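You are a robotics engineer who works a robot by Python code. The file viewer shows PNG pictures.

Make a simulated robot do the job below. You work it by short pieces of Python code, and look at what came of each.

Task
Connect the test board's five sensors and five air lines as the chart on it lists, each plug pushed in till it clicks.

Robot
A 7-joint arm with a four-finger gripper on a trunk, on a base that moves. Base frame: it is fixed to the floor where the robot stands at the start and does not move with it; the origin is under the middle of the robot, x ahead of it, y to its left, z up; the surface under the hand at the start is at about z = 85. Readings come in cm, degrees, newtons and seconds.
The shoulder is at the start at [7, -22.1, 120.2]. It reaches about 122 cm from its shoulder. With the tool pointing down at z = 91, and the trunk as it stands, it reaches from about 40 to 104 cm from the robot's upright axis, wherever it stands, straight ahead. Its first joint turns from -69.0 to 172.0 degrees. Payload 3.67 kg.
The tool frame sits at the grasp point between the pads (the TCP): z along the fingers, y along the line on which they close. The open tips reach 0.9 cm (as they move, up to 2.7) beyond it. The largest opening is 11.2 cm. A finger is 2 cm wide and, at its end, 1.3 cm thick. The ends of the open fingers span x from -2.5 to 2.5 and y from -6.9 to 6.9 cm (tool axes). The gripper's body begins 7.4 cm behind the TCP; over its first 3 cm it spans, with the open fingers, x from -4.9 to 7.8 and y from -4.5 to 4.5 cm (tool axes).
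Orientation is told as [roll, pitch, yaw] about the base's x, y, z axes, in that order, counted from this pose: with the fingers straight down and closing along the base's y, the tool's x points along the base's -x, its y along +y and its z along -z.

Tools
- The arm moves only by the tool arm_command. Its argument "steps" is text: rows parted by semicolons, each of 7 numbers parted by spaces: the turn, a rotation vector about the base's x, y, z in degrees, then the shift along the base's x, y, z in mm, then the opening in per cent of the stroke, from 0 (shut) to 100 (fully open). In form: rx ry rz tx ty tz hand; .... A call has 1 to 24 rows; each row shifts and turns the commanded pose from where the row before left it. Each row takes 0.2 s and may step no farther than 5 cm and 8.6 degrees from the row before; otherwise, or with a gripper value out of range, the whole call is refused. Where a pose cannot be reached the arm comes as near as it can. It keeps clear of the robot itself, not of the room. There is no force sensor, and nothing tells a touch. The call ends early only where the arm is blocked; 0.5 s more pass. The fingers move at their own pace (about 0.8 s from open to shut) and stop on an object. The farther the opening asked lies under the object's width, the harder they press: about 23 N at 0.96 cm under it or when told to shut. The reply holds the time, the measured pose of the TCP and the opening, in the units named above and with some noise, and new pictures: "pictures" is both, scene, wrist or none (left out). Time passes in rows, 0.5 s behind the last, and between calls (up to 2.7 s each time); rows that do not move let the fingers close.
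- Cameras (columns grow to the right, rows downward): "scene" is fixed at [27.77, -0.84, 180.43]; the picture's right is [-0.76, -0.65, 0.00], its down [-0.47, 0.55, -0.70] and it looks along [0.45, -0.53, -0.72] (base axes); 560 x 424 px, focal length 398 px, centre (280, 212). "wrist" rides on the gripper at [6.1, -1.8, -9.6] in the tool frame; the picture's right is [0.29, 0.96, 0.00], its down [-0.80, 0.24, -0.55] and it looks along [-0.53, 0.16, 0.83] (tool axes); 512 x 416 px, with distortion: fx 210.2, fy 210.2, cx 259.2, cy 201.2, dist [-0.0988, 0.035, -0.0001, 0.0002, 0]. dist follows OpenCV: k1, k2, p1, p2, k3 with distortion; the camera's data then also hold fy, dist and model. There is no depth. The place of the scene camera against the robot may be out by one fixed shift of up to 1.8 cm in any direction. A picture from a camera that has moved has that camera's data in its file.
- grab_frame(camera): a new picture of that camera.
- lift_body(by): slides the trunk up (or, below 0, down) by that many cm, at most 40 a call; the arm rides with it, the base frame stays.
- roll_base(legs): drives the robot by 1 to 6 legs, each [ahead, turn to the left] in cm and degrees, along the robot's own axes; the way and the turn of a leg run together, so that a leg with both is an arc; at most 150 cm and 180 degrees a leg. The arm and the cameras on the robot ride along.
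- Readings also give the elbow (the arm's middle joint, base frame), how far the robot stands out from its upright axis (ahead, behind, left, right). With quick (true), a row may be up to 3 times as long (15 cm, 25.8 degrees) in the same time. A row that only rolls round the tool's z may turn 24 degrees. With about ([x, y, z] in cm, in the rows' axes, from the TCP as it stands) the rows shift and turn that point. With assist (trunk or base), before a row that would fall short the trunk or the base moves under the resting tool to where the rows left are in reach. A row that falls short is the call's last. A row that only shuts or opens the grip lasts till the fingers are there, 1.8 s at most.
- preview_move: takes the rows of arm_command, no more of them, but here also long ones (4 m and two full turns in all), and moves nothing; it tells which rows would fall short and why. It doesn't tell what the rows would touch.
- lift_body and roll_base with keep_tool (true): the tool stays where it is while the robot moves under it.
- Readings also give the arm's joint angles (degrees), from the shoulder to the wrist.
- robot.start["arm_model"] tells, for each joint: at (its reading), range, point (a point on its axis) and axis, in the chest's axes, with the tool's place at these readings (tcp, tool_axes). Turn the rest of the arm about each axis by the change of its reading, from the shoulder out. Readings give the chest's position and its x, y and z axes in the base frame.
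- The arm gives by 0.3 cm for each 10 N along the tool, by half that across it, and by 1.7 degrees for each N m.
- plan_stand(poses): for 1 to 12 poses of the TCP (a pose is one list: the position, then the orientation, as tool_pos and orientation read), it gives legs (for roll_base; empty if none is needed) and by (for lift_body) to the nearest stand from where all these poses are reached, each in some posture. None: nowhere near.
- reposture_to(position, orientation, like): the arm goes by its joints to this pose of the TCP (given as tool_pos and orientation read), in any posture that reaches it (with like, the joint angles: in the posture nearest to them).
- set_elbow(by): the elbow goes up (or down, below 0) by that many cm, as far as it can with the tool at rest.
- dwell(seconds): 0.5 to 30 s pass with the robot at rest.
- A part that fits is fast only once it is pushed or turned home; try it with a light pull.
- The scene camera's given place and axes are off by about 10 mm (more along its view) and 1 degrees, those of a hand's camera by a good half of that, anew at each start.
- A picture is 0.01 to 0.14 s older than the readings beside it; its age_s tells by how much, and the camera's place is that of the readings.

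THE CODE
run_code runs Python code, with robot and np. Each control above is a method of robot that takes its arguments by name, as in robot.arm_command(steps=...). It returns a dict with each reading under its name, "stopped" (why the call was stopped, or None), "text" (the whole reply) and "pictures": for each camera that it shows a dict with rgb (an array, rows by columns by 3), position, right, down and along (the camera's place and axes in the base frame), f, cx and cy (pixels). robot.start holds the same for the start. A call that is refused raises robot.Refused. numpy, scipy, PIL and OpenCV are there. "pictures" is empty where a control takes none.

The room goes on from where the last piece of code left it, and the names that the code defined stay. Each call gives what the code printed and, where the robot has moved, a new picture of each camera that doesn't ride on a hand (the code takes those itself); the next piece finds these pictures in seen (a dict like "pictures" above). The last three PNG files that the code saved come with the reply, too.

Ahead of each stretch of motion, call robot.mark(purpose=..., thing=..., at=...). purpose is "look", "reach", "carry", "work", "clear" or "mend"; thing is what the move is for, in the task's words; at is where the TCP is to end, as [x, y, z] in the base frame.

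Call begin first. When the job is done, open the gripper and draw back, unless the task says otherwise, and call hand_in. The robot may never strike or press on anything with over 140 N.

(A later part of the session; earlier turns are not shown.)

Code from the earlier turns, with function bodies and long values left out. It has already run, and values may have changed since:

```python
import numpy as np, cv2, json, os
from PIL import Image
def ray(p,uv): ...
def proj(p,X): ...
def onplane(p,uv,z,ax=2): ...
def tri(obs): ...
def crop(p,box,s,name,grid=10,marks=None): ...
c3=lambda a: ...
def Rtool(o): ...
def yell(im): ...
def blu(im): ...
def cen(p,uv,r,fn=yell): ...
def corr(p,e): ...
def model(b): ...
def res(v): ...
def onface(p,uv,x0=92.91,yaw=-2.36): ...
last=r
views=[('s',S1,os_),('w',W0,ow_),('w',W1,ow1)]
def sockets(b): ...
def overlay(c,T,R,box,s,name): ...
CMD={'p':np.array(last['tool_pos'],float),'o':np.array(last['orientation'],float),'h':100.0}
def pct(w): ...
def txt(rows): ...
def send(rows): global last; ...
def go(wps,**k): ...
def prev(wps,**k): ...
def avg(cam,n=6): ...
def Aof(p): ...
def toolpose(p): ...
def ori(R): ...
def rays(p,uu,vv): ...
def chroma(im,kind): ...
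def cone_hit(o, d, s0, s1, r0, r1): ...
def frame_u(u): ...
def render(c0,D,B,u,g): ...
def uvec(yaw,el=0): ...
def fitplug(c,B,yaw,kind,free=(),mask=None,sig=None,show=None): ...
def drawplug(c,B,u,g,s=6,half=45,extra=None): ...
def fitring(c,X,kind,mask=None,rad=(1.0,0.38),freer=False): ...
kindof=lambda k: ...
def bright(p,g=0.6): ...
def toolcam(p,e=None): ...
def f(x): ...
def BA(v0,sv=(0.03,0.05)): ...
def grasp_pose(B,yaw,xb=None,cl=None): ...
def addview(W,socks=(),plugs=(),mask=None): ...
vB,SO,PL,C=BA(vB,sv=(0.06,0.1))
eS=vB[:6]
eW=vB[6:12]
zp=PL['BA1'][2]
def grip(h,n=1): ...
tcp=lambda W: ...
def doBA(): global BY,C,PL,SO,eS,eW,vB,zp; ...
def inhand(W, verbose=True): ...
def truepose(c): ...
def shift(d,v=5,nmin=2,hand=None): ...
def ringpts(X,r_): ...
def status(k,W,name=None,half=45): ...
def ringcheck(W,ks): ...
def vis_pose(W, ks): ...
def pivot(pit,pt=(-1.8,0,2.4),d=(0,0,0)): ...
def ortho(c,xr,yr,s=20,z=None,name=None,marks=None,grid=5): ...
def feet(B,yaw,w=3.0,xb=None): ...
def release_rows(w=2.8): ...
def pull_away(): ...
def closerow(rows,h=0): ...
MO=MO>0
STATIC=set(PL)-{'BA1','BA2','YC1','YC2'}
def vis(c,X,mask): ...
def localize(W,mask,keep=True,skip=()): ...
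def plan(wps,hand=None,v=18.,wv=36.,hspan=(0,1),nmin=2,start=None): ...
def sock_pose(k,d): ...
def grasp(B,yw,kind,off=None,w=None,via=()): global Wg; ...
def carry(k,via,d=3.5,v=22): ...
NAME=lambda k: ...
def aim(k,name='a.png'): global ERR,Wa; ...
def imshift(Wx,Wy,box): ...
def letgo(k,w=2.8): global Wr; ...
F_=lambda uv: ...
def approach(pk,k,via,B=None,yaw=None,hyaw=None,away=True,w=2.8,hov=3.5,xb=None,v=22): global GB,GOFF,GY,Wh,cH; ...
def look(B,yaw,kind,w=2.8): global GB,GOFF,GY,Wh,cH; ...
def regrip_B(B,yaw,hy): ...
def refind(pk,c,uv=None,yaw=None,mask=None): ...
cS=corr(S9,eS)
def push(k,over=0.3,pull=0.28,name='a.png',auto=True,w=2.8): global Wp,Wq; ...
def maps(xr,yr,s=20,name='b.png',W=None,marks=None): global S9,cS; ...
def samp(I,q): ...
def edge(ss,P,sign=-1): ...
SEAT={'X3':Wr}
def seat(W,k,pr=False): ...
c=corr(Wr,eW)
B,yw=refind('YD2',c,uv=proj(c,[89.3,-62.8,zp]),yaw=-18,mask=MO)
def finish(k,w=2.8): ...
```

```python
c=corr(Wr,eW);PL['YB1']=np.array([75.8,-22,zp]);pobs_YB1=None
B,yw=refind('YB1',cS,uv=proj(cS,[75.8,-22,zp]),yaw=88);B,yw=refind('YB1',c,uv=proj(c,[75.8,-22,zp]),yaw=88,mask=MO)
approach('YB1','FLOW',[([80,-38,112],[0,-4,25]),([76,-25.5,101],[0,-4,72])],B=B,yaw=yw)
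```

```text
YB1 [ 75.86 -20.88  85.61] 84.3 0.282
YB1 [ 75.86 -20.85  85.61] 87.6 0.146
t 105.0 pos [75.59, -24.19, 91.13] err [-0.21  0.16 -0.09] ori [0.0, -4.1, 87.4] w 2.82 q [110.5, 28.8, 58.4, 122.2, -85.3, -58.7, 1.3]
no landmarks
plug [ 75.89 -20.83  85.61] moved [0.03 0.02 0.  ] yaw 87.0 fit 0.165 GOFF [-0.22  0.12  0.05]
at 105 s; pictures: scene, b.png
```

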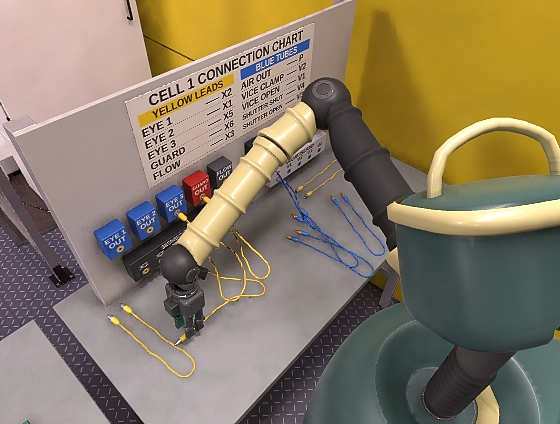

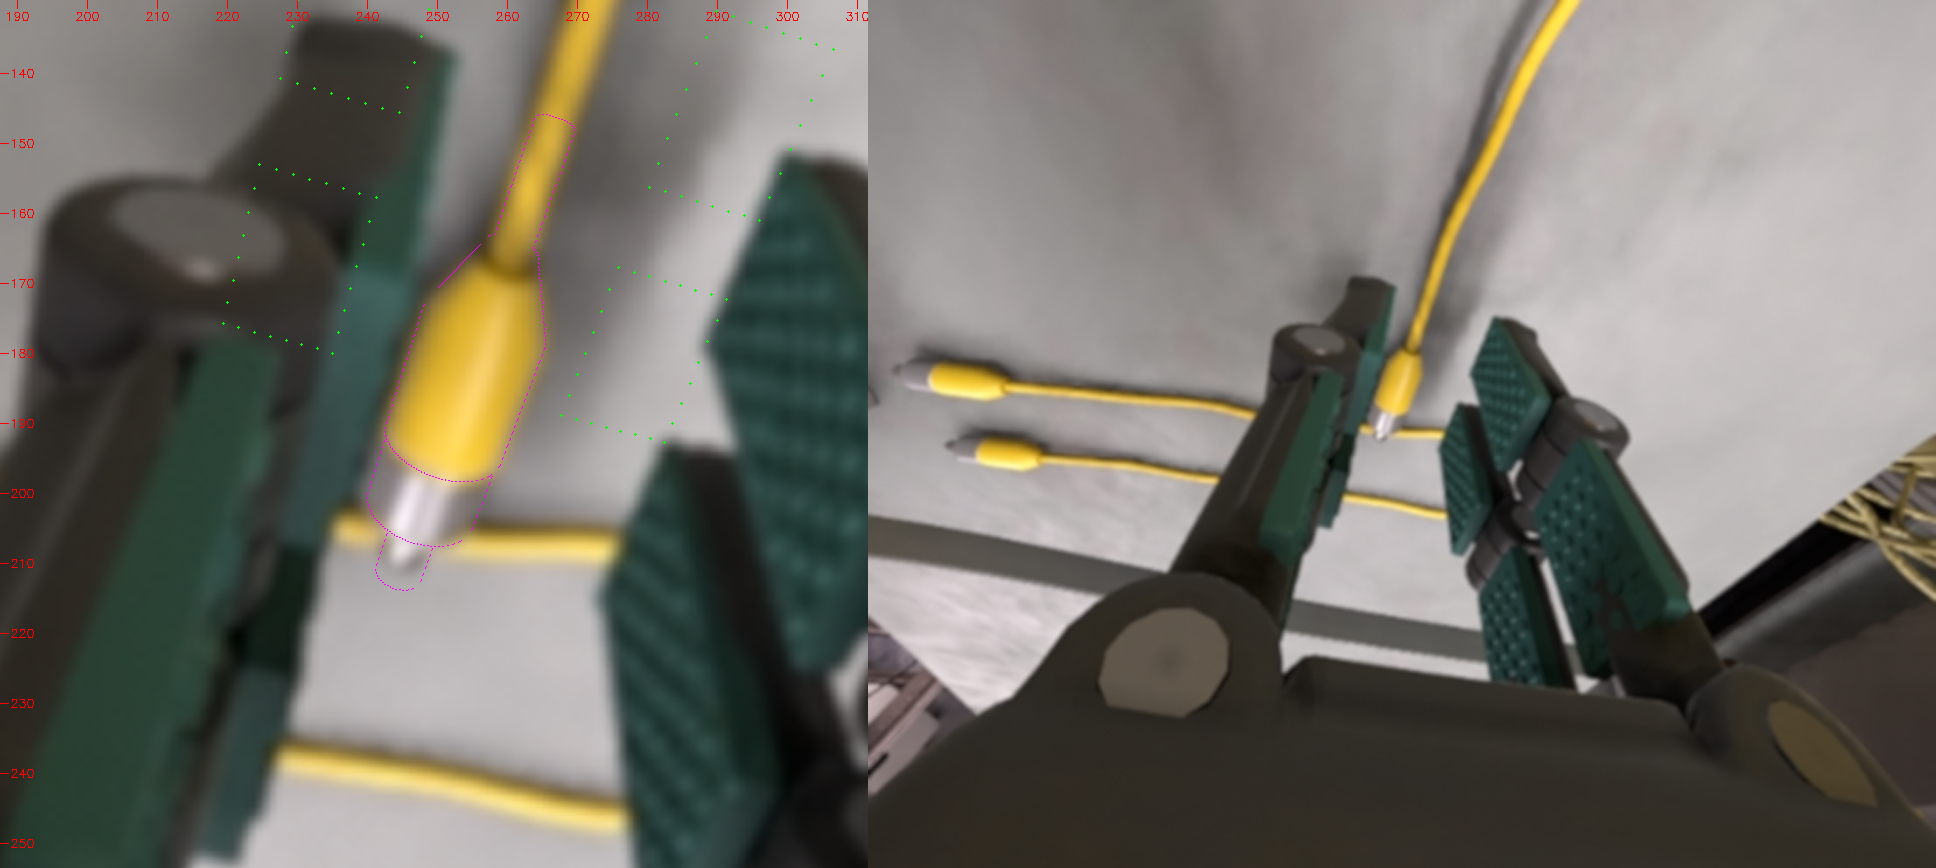

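```python
grasp(GB,GY,'Y',off=GOFF)
carry('FLOW',[(CMD['p']+[-0.3,-1,5],CMD['o']),([72.5,-33,102],[0,-4,55]),([73,-49,108.5],[0,-4,10]),([78,-55.3,109],None)],v=22)
finish('FLOW');maps((50,97),(-120,-10),s=8.5)
```

```text
t 106.5 pos [75.76, -24.06, 87.93] err [-0.17  0.25  0.09] ori [0.0, -4.2, 86.9] w 1.41 q [108.3, 27.8, 57.0, 121.0, -88.1, -57.2, 2.7]
edge shift along axis -0.194 step 0.54
t 110.5 pos [83.95, -55.54, 108.52] err [-0.33  0.17 -0.01] ori [-0.2, -3.8, -2.2] w 1.41 q [133.8, 58.2, 48.7, 117.0, -74.9, -76.4, 53.4]
marks ['EYE2', 'FLOW'] rms 0.42 fix [ 0.09  0.19 -0.06] true-CMD [-0.26  0.29  0.06] [-0.1   0.05  0.05]
edge shift along axis -0.262 step 0.52
ring fit [-0.   -0.02 -0.  ] 3.5 socket - tip [ 3.95 -0.18  0.1 ]
NOT PUSHED
at 111 s; pictures: scene, c.png, b.png
```

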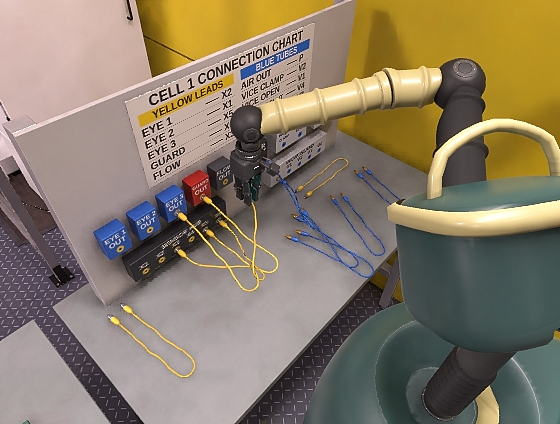

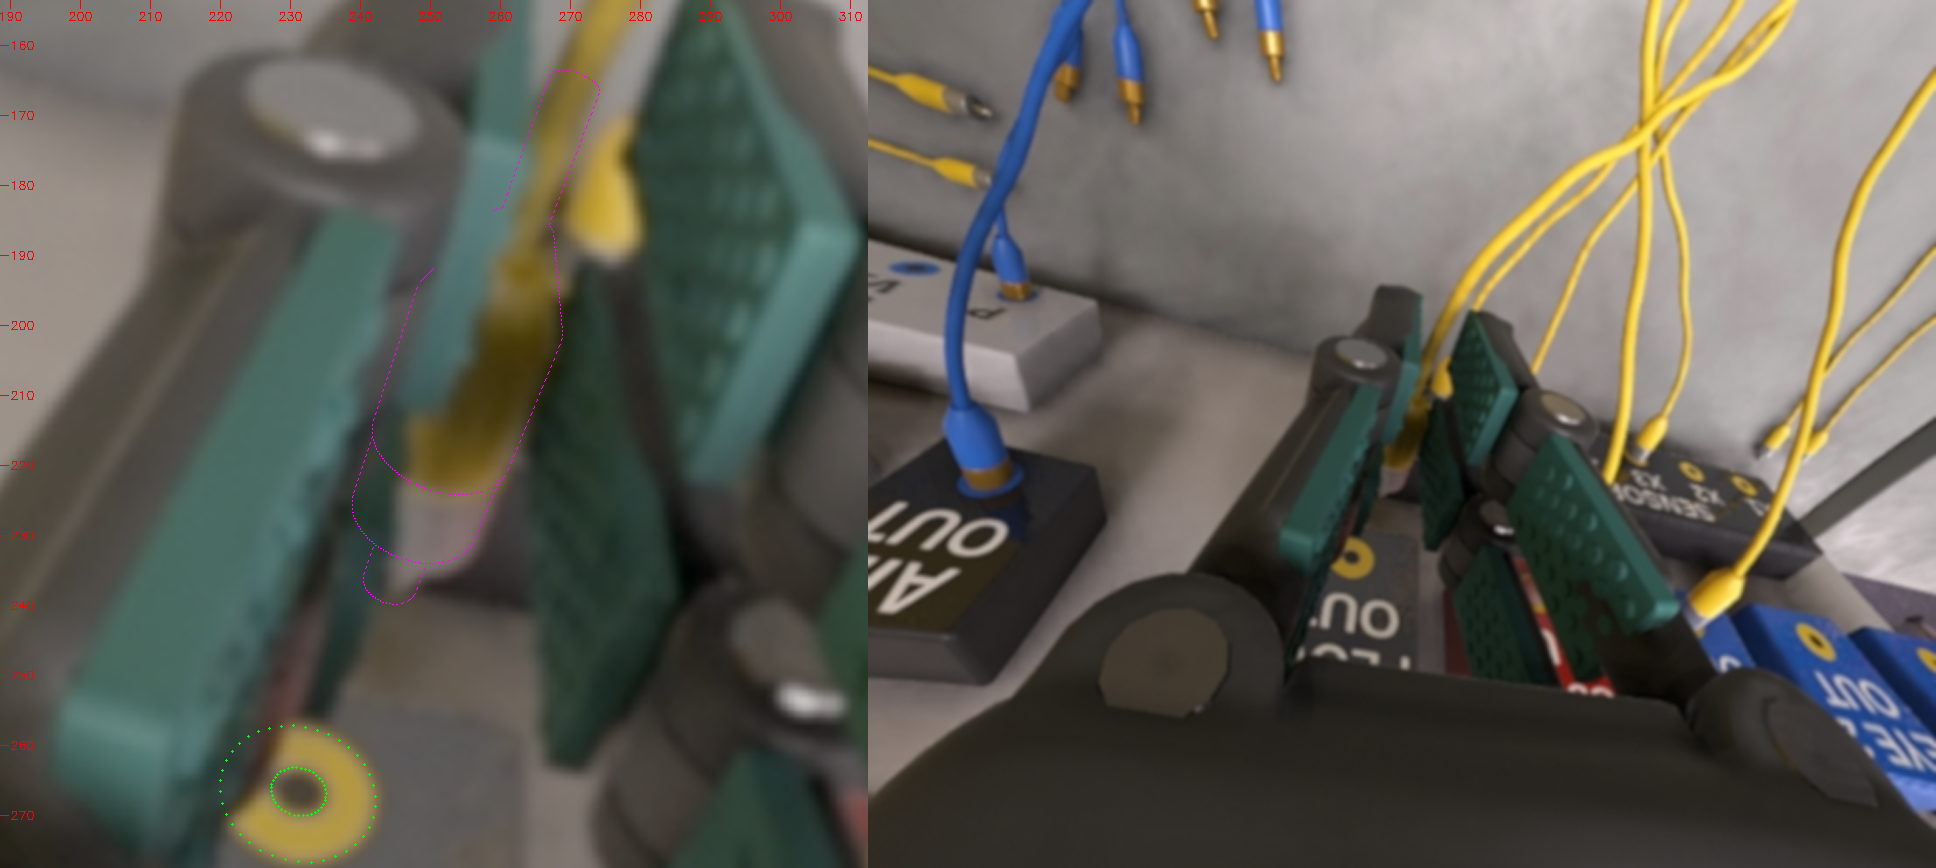

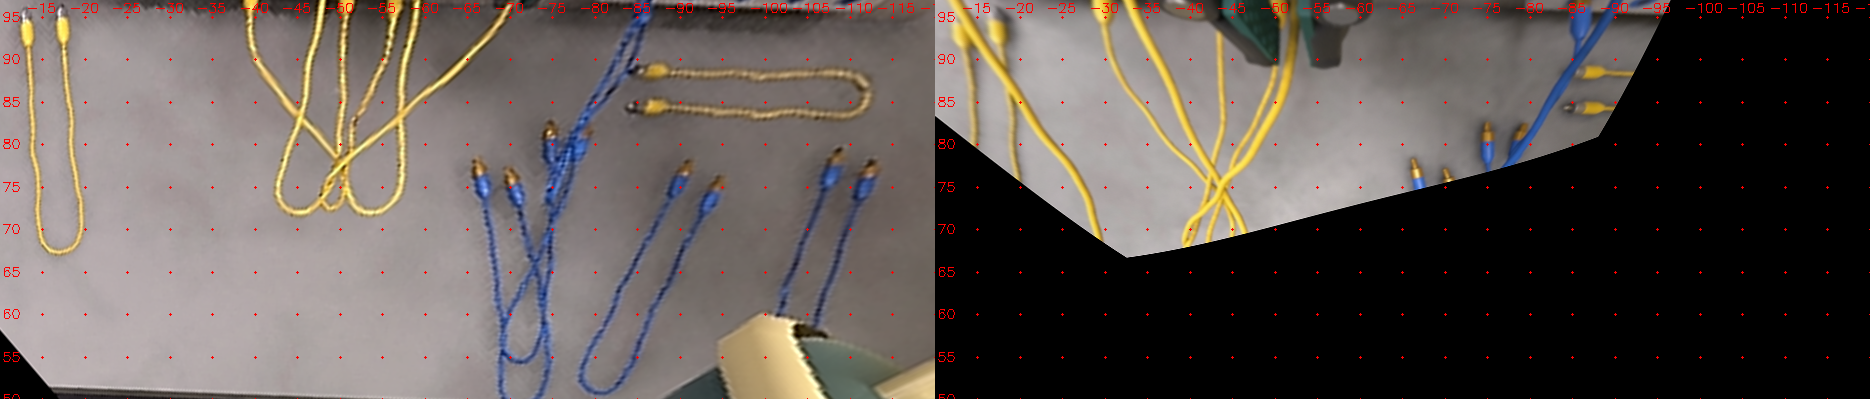

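```python
views.pop();aim('FLOW','c.png')
if push('FLOW'): SEAT['FLOW']=Wr;seat(Wr,'FLOW')
maps((50,97),(-120,-10),s=8.5)
```

```text
marks ['EYE2', 'FLOW'] rms 0.42 fix [ 0.09  0.19 -0.06] true-CMD [-0.26  0.29  0.06] [-0.1   0.05  0.05]
edge shift along axis -0.261 step 0.52
ring fit [-0.   -0.02 -0.  ] 3.6 socket - tip [ 3.95 -0.18  0.1 ]
t 112.4 pos [88.93, -55.83, 108.68] err [-0.59  0.26  0.05] ori [0.0, -3.3, -1.9] w 1.41 q [130.7, 54.5, 49.6, 109.4, -72.8, -75.8, 48.7]
pin depth 1.02 lag [ 0.27 -0.08 -0.06] slid -0.02
t 113.0 pos [88.91, -55.82, 108.64] err [-0.05  0.24  0.01] ori [0.0, -3.7, -2.0] w 1.41 q [131.1, 54.7, 49.4, 110.0, -73.3, -75.5, 49.1]
under pull: hand moved [-0.02  0.01 -0.04] plug slid -0.0 face moved px [-0.15  0.21]
t 114.4 pos [88.85, -55.98, 108.81] err [-0.11  0.08  0.18] ori [-0.1, -3.9, -2.2] w 2.81 q [131.4, 54.8, 49.2, 110.1, -73.5, -75.5, 49.3]
spring back [-0.05 -0.16  0.17]
on release face moved px [ 2.05 -0.65]
HOLDS
FLOW body edge from face 1.12 [1.11 1.11 1.12 1.12 1.12] ring inner edge 0.64 view slope 1.06
at 114 s; pictures: scene, c.png, a.png, b.png
```

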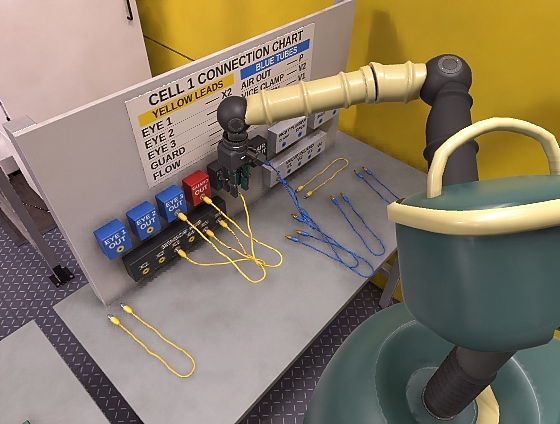

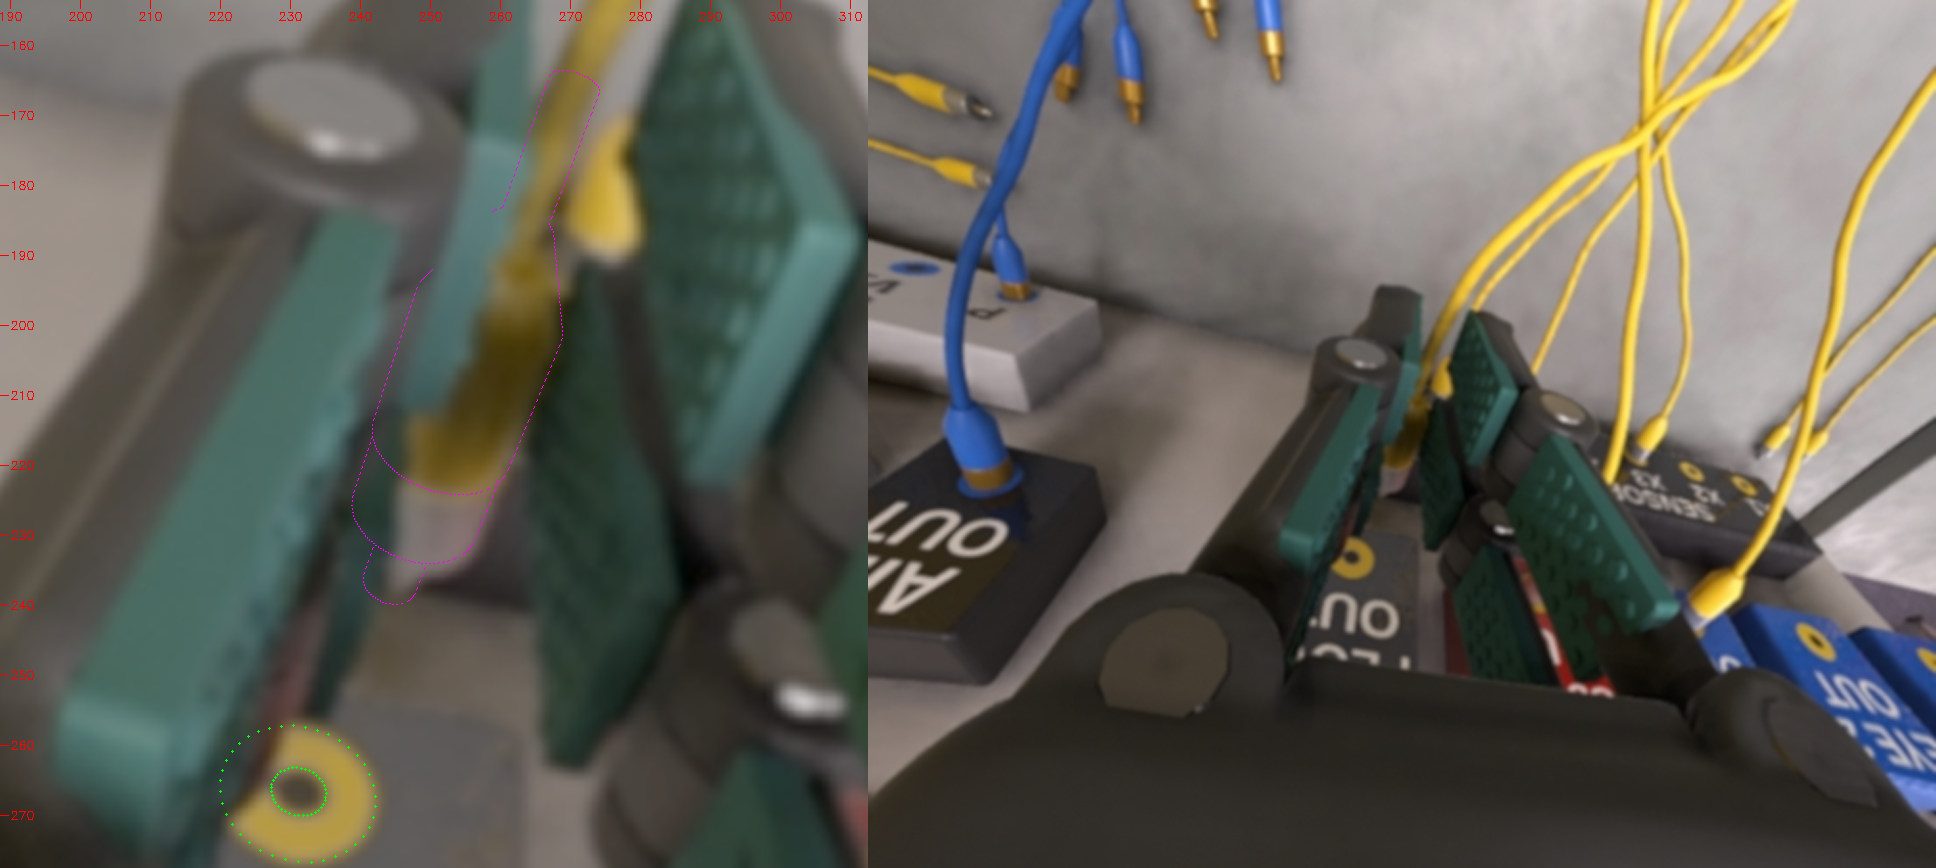

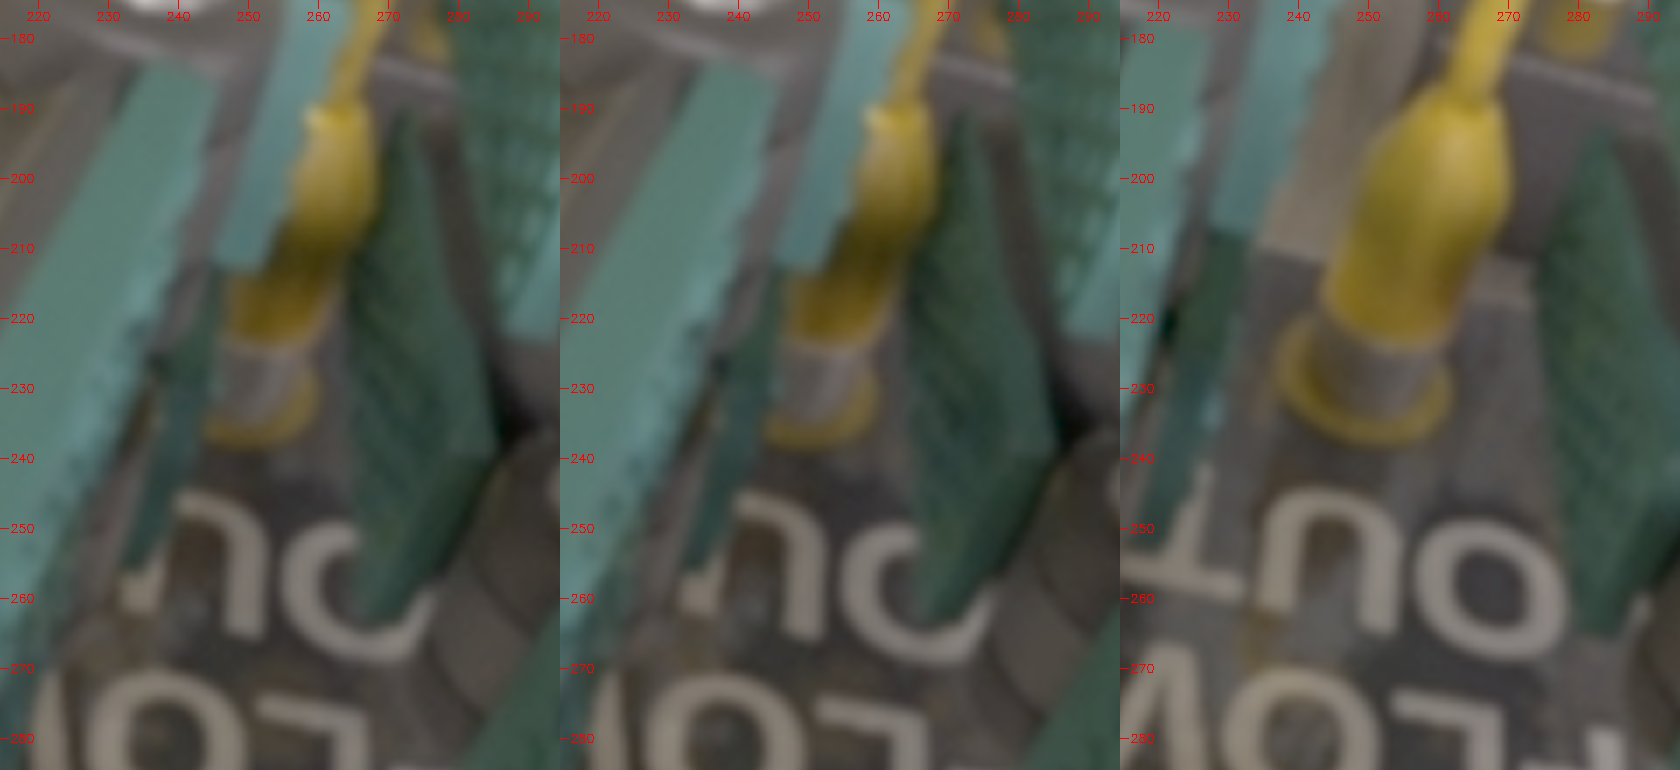

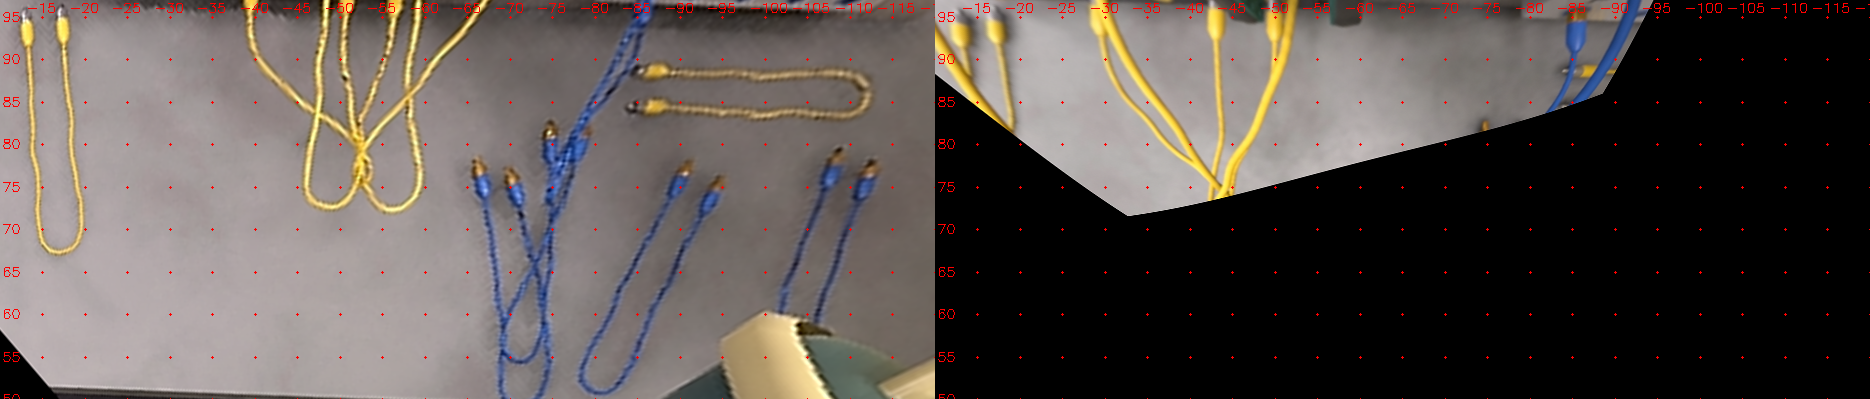

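```python
OFF=np.array([-0.14,0.15,0.13])
T,o,_=grasp_pose(PL['YE1']+1.15*uvec(88),88)
prev([pull_away(),([82,-68,114],[0,-4,35]),([83,-87,110],[0,-4,80]),(T+[0,0,3.5],o)],v=22,wv=40)
approach('YE1','X2',[([82,-68,114],[0,-4,35]),([83,-87,110],[0,-4,80]),([84.2,-89,99],None)])
```

```text
19 rows
every row is in reach
t 119.3 pos [84.13, -88.95, 91.2] err [-0.35  0.19 -0.06] ori [-0.1, -3.9, 88.2] w 2.81 q [125.4, 79.7, 41.6, 95.3, -81.5, -75.0, -75.2]
marks ['V1', 'V2', 'BD1', 'BD2'] rms 0.66 fix [0.07 0.02 0.01] true-CMD [-0.2   0.17  0.05] [-0.05  0.08  0.09]
plug [ 84.51 -85.67  85.61] moved [ 0.06 -0.04  0.  ] yaw 89.0 fit 0.081 GOFF [-0.17  0.16  0.09]
at 119 s; pictures: scene, b.png
```

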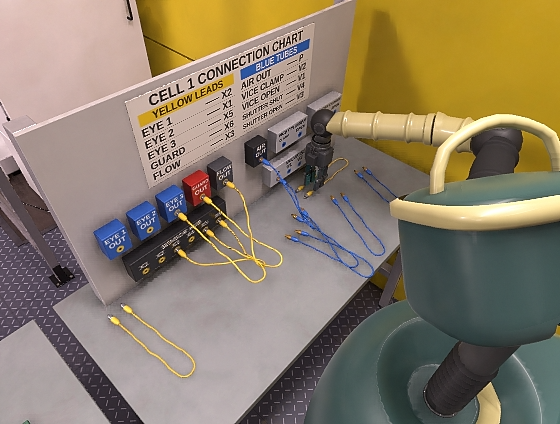

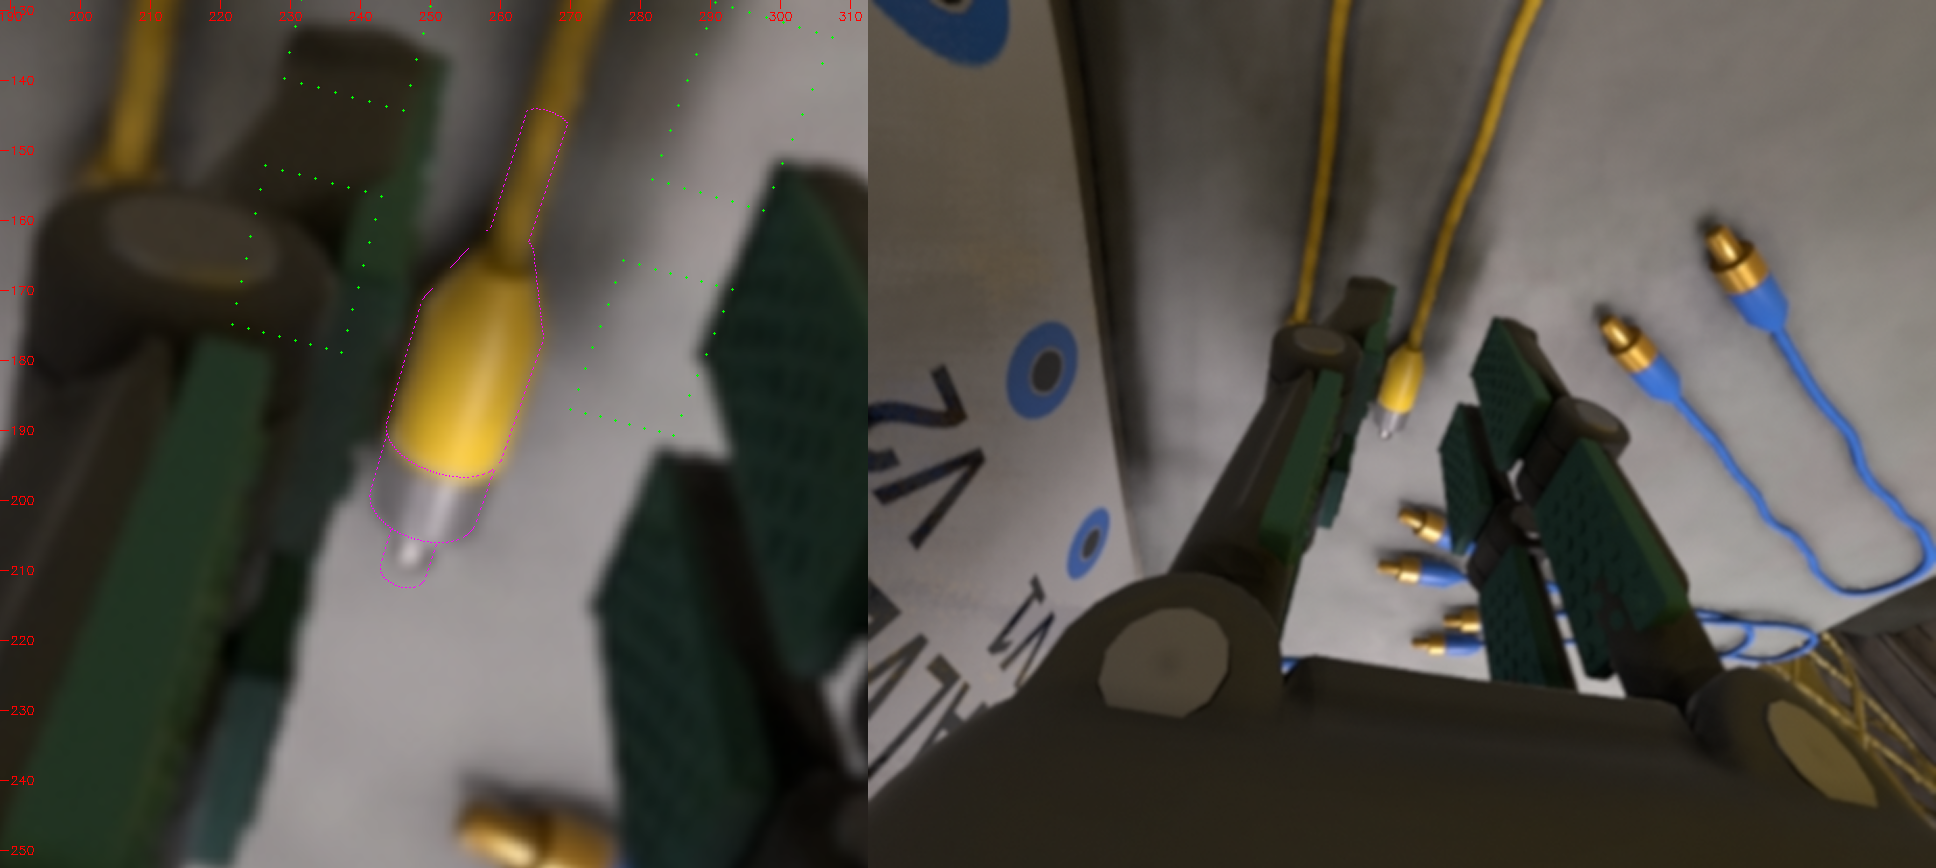

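```python
STATIC.discard('YE2')
grasp(GB,GY,'Y',off=GOFF)
wp=[([83.5,-90,100],[0,-4,88]),([82.5,-90,128],[0,-4,75]),([82,-87,147],[0,-4,55])]
prev(wp,v=22,wv=40)
robot.mark(purpose='carry',thing=NAME('X2'),at=sock_pose('X2',-1.1)[0].round(1).tolist())
go(wp,v=22,wv=40);print(last['elbow'])
S9=robot.grab_frame(camera='scene')['pictures']['scene'];crop(S9,(220,0,420,220),5,'a.png',grid=20)
W=avg('wrist',2);inhand(W);crop(W,(0,0,512,416),2,'b.png',grid=50)
```

```text
t 121.6 pos [84.64, -89.02, 87.99] err [0.01 0.17 0.2 ] ori [0.0, -4.0, 88.9] w 1.37 q [122.7, 78.1, 40.1, 93.9, -80.6, -70.9, -76.6]
edge shift along axis 0.063 step 0.51
17 rows
every row is in reach
t 126.1 pos [81.77, -87.01, 147.04] err [-0.23 -0.01  0.04] ori [-0.1, -4.0, 55.1] w 1.37 q [158.3, 60.5, 48.4, 73.6, -64.3, -115.4, -45.1]
[39.49, -90.9, 145.17]
edge shift along axis 0.028 step 0.5
at 127 s; pictures: scene, a.png, b.png
```

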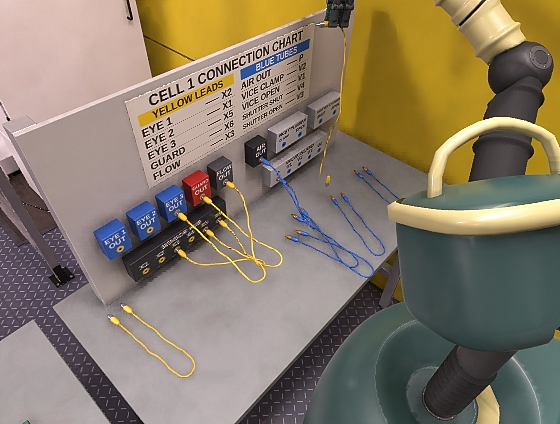

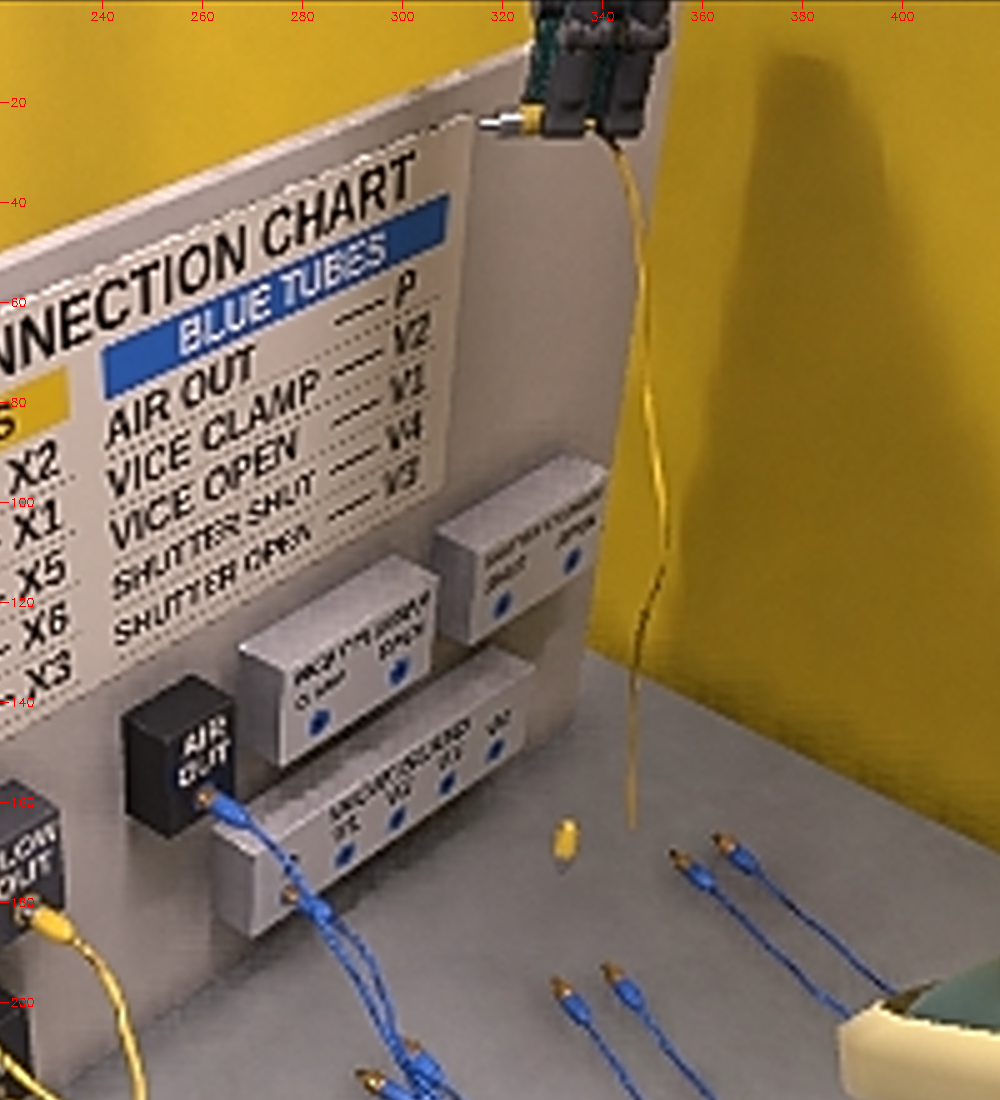

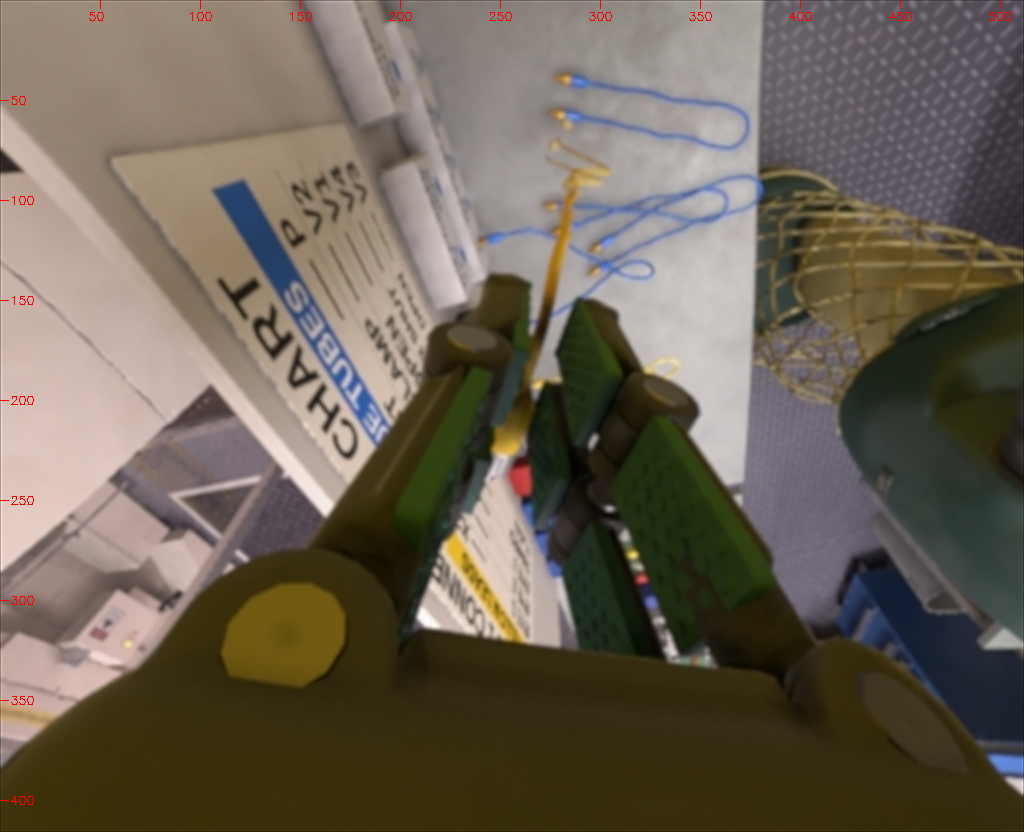

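```python
S9=avg('scene',3);cS=corr(S9,eS);W=avg('wrist',2);c=corr(W,eW)
A=crop(S9,(290,120,380,210),8,None,marks=proj(cS,[[80,-90,z] for z in(85,90,95,100)]));Bq=crop(W,(240,30,330,120),8,None,marks=proj(c,[[80,-90,z] for z in(85,90,95,100)]))
Image.fromarray(np.hstack([A,Bq])).save('a.png')
T,o=sock_pose('X2',3.5)
wp1=[([71,-72,147],[0,-4,35]),([69,-48,146],[0,-4,15]),([73,-26,144],[0,-4,0])]
prev(wp1,v=20,wv=40)
st=dict(p=np.array(wp1[-1][0],float),o=np.array(wp1[-1][1],float),h=0)
wp2=[([69,-33,127],[0,-4,0]),([67,-38,111],[0,-4,0]),([74,-31.5,99],o),(T-OFF,o)]
rows=plan(wp1+wp2,v=60,wv=100,nmin=8);print(len(rows),robot.preview_move(steps=txt(rows))['text'])
```

```text
20 rows
every row is in reach
14 every row is in reach
at 130 s; pictures: scene, a.png
```

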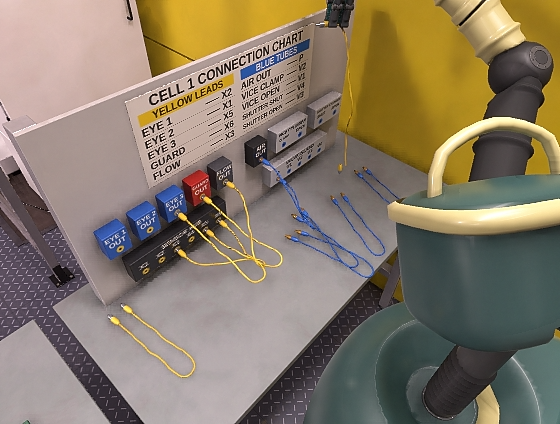

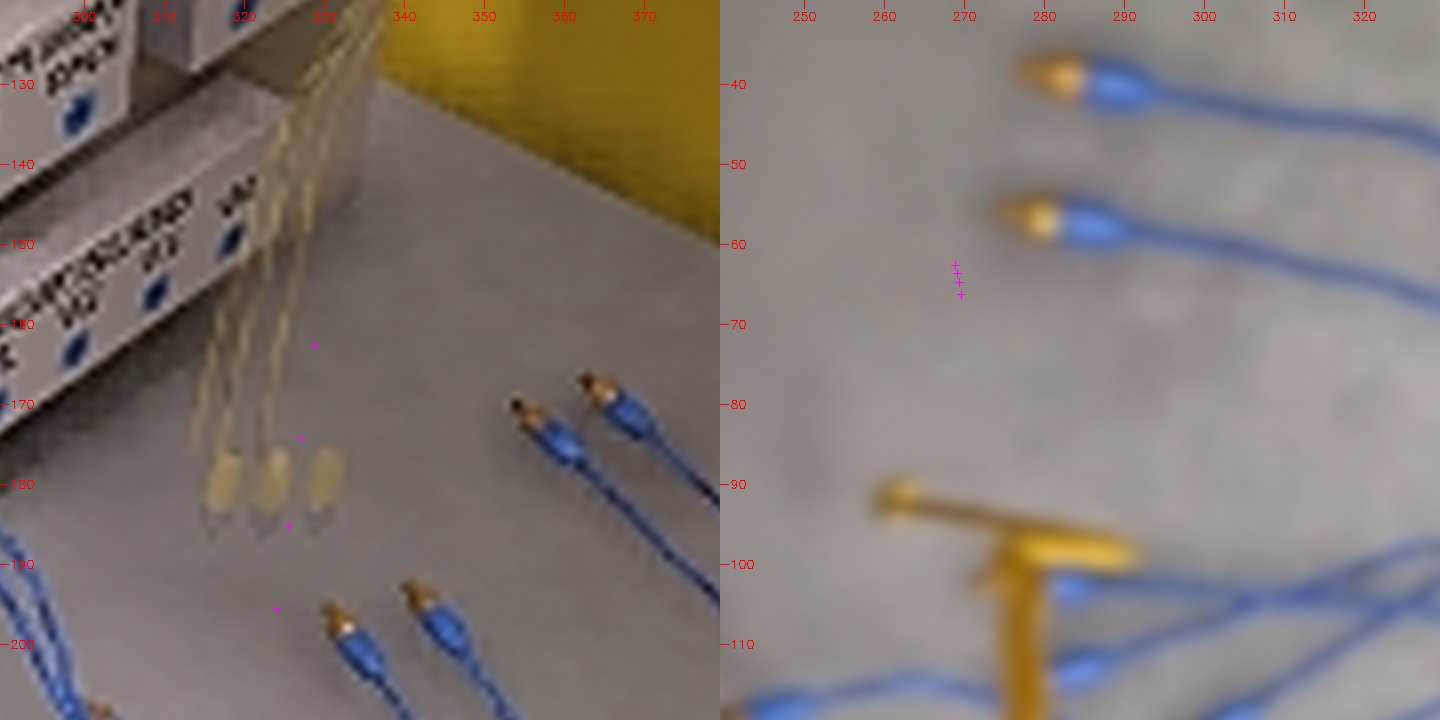

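```python
T,o=sock_pose('X2',3.5)
wp1=[([69,-74,147],[0,-4,35]),([67,-48,146],[0,-4,15]),([73,-27,142],[0,-4,0])]
wp2=[([68,-31,135],[0,-4,0]),([65,-35.5,122],[0,-4,0]),([67,-36,108],[0,-4,0]),([74,-31.3,99],o),(T-OFF,o)]
go(wp1,v=20,wv=40)
S10=robot.grab_frame(camera='scene')['pictures']['scene']
go(wp2,v=18,wv=40)
aim('X2','c.png');crop(S10,(100,100,400,424),3,'a.png',grid=50);maps((50,97),(-60,-8),s=16,W=Wa)
```

```text
t 134.9 pos [75.35, -82.16, 147.35] err [  2.35 -55.16   5.35] ori [-0.1, -4.0, 46.7] w 1.37 q [169.4, 63.3, 42.1, 86.2, -59.9, -115.1, -28.1]
t 135.7 pos [75.07, -82.48, 146.47] err [-10.16 -51.54  51.04] ori [0.0, -4.7, 46.8] w 1.37 q [170.0, 64.4, 41.9, 87.2, -60.2, -114.9, -27.8]
no landmarks
edge shift along axis 0.023 step 0.5
numpy/_core/fromnumeric.py:3860: RuntimeWarning: Mean of empty slice.
  return _methods._mean(a, axis=axis, dtype=dtype,
numpy/_core/_methods.py:144: RuntimeWarning: invalid value encountered in scalar divide
  ret = ret.dtype.type(ret / rcount)
ring fit [0. 0. 0.] nan socket - tip [ 13.5   47.81 -51.03]
at 139 s; pictures: scene, c.png, a.png, b.png
```

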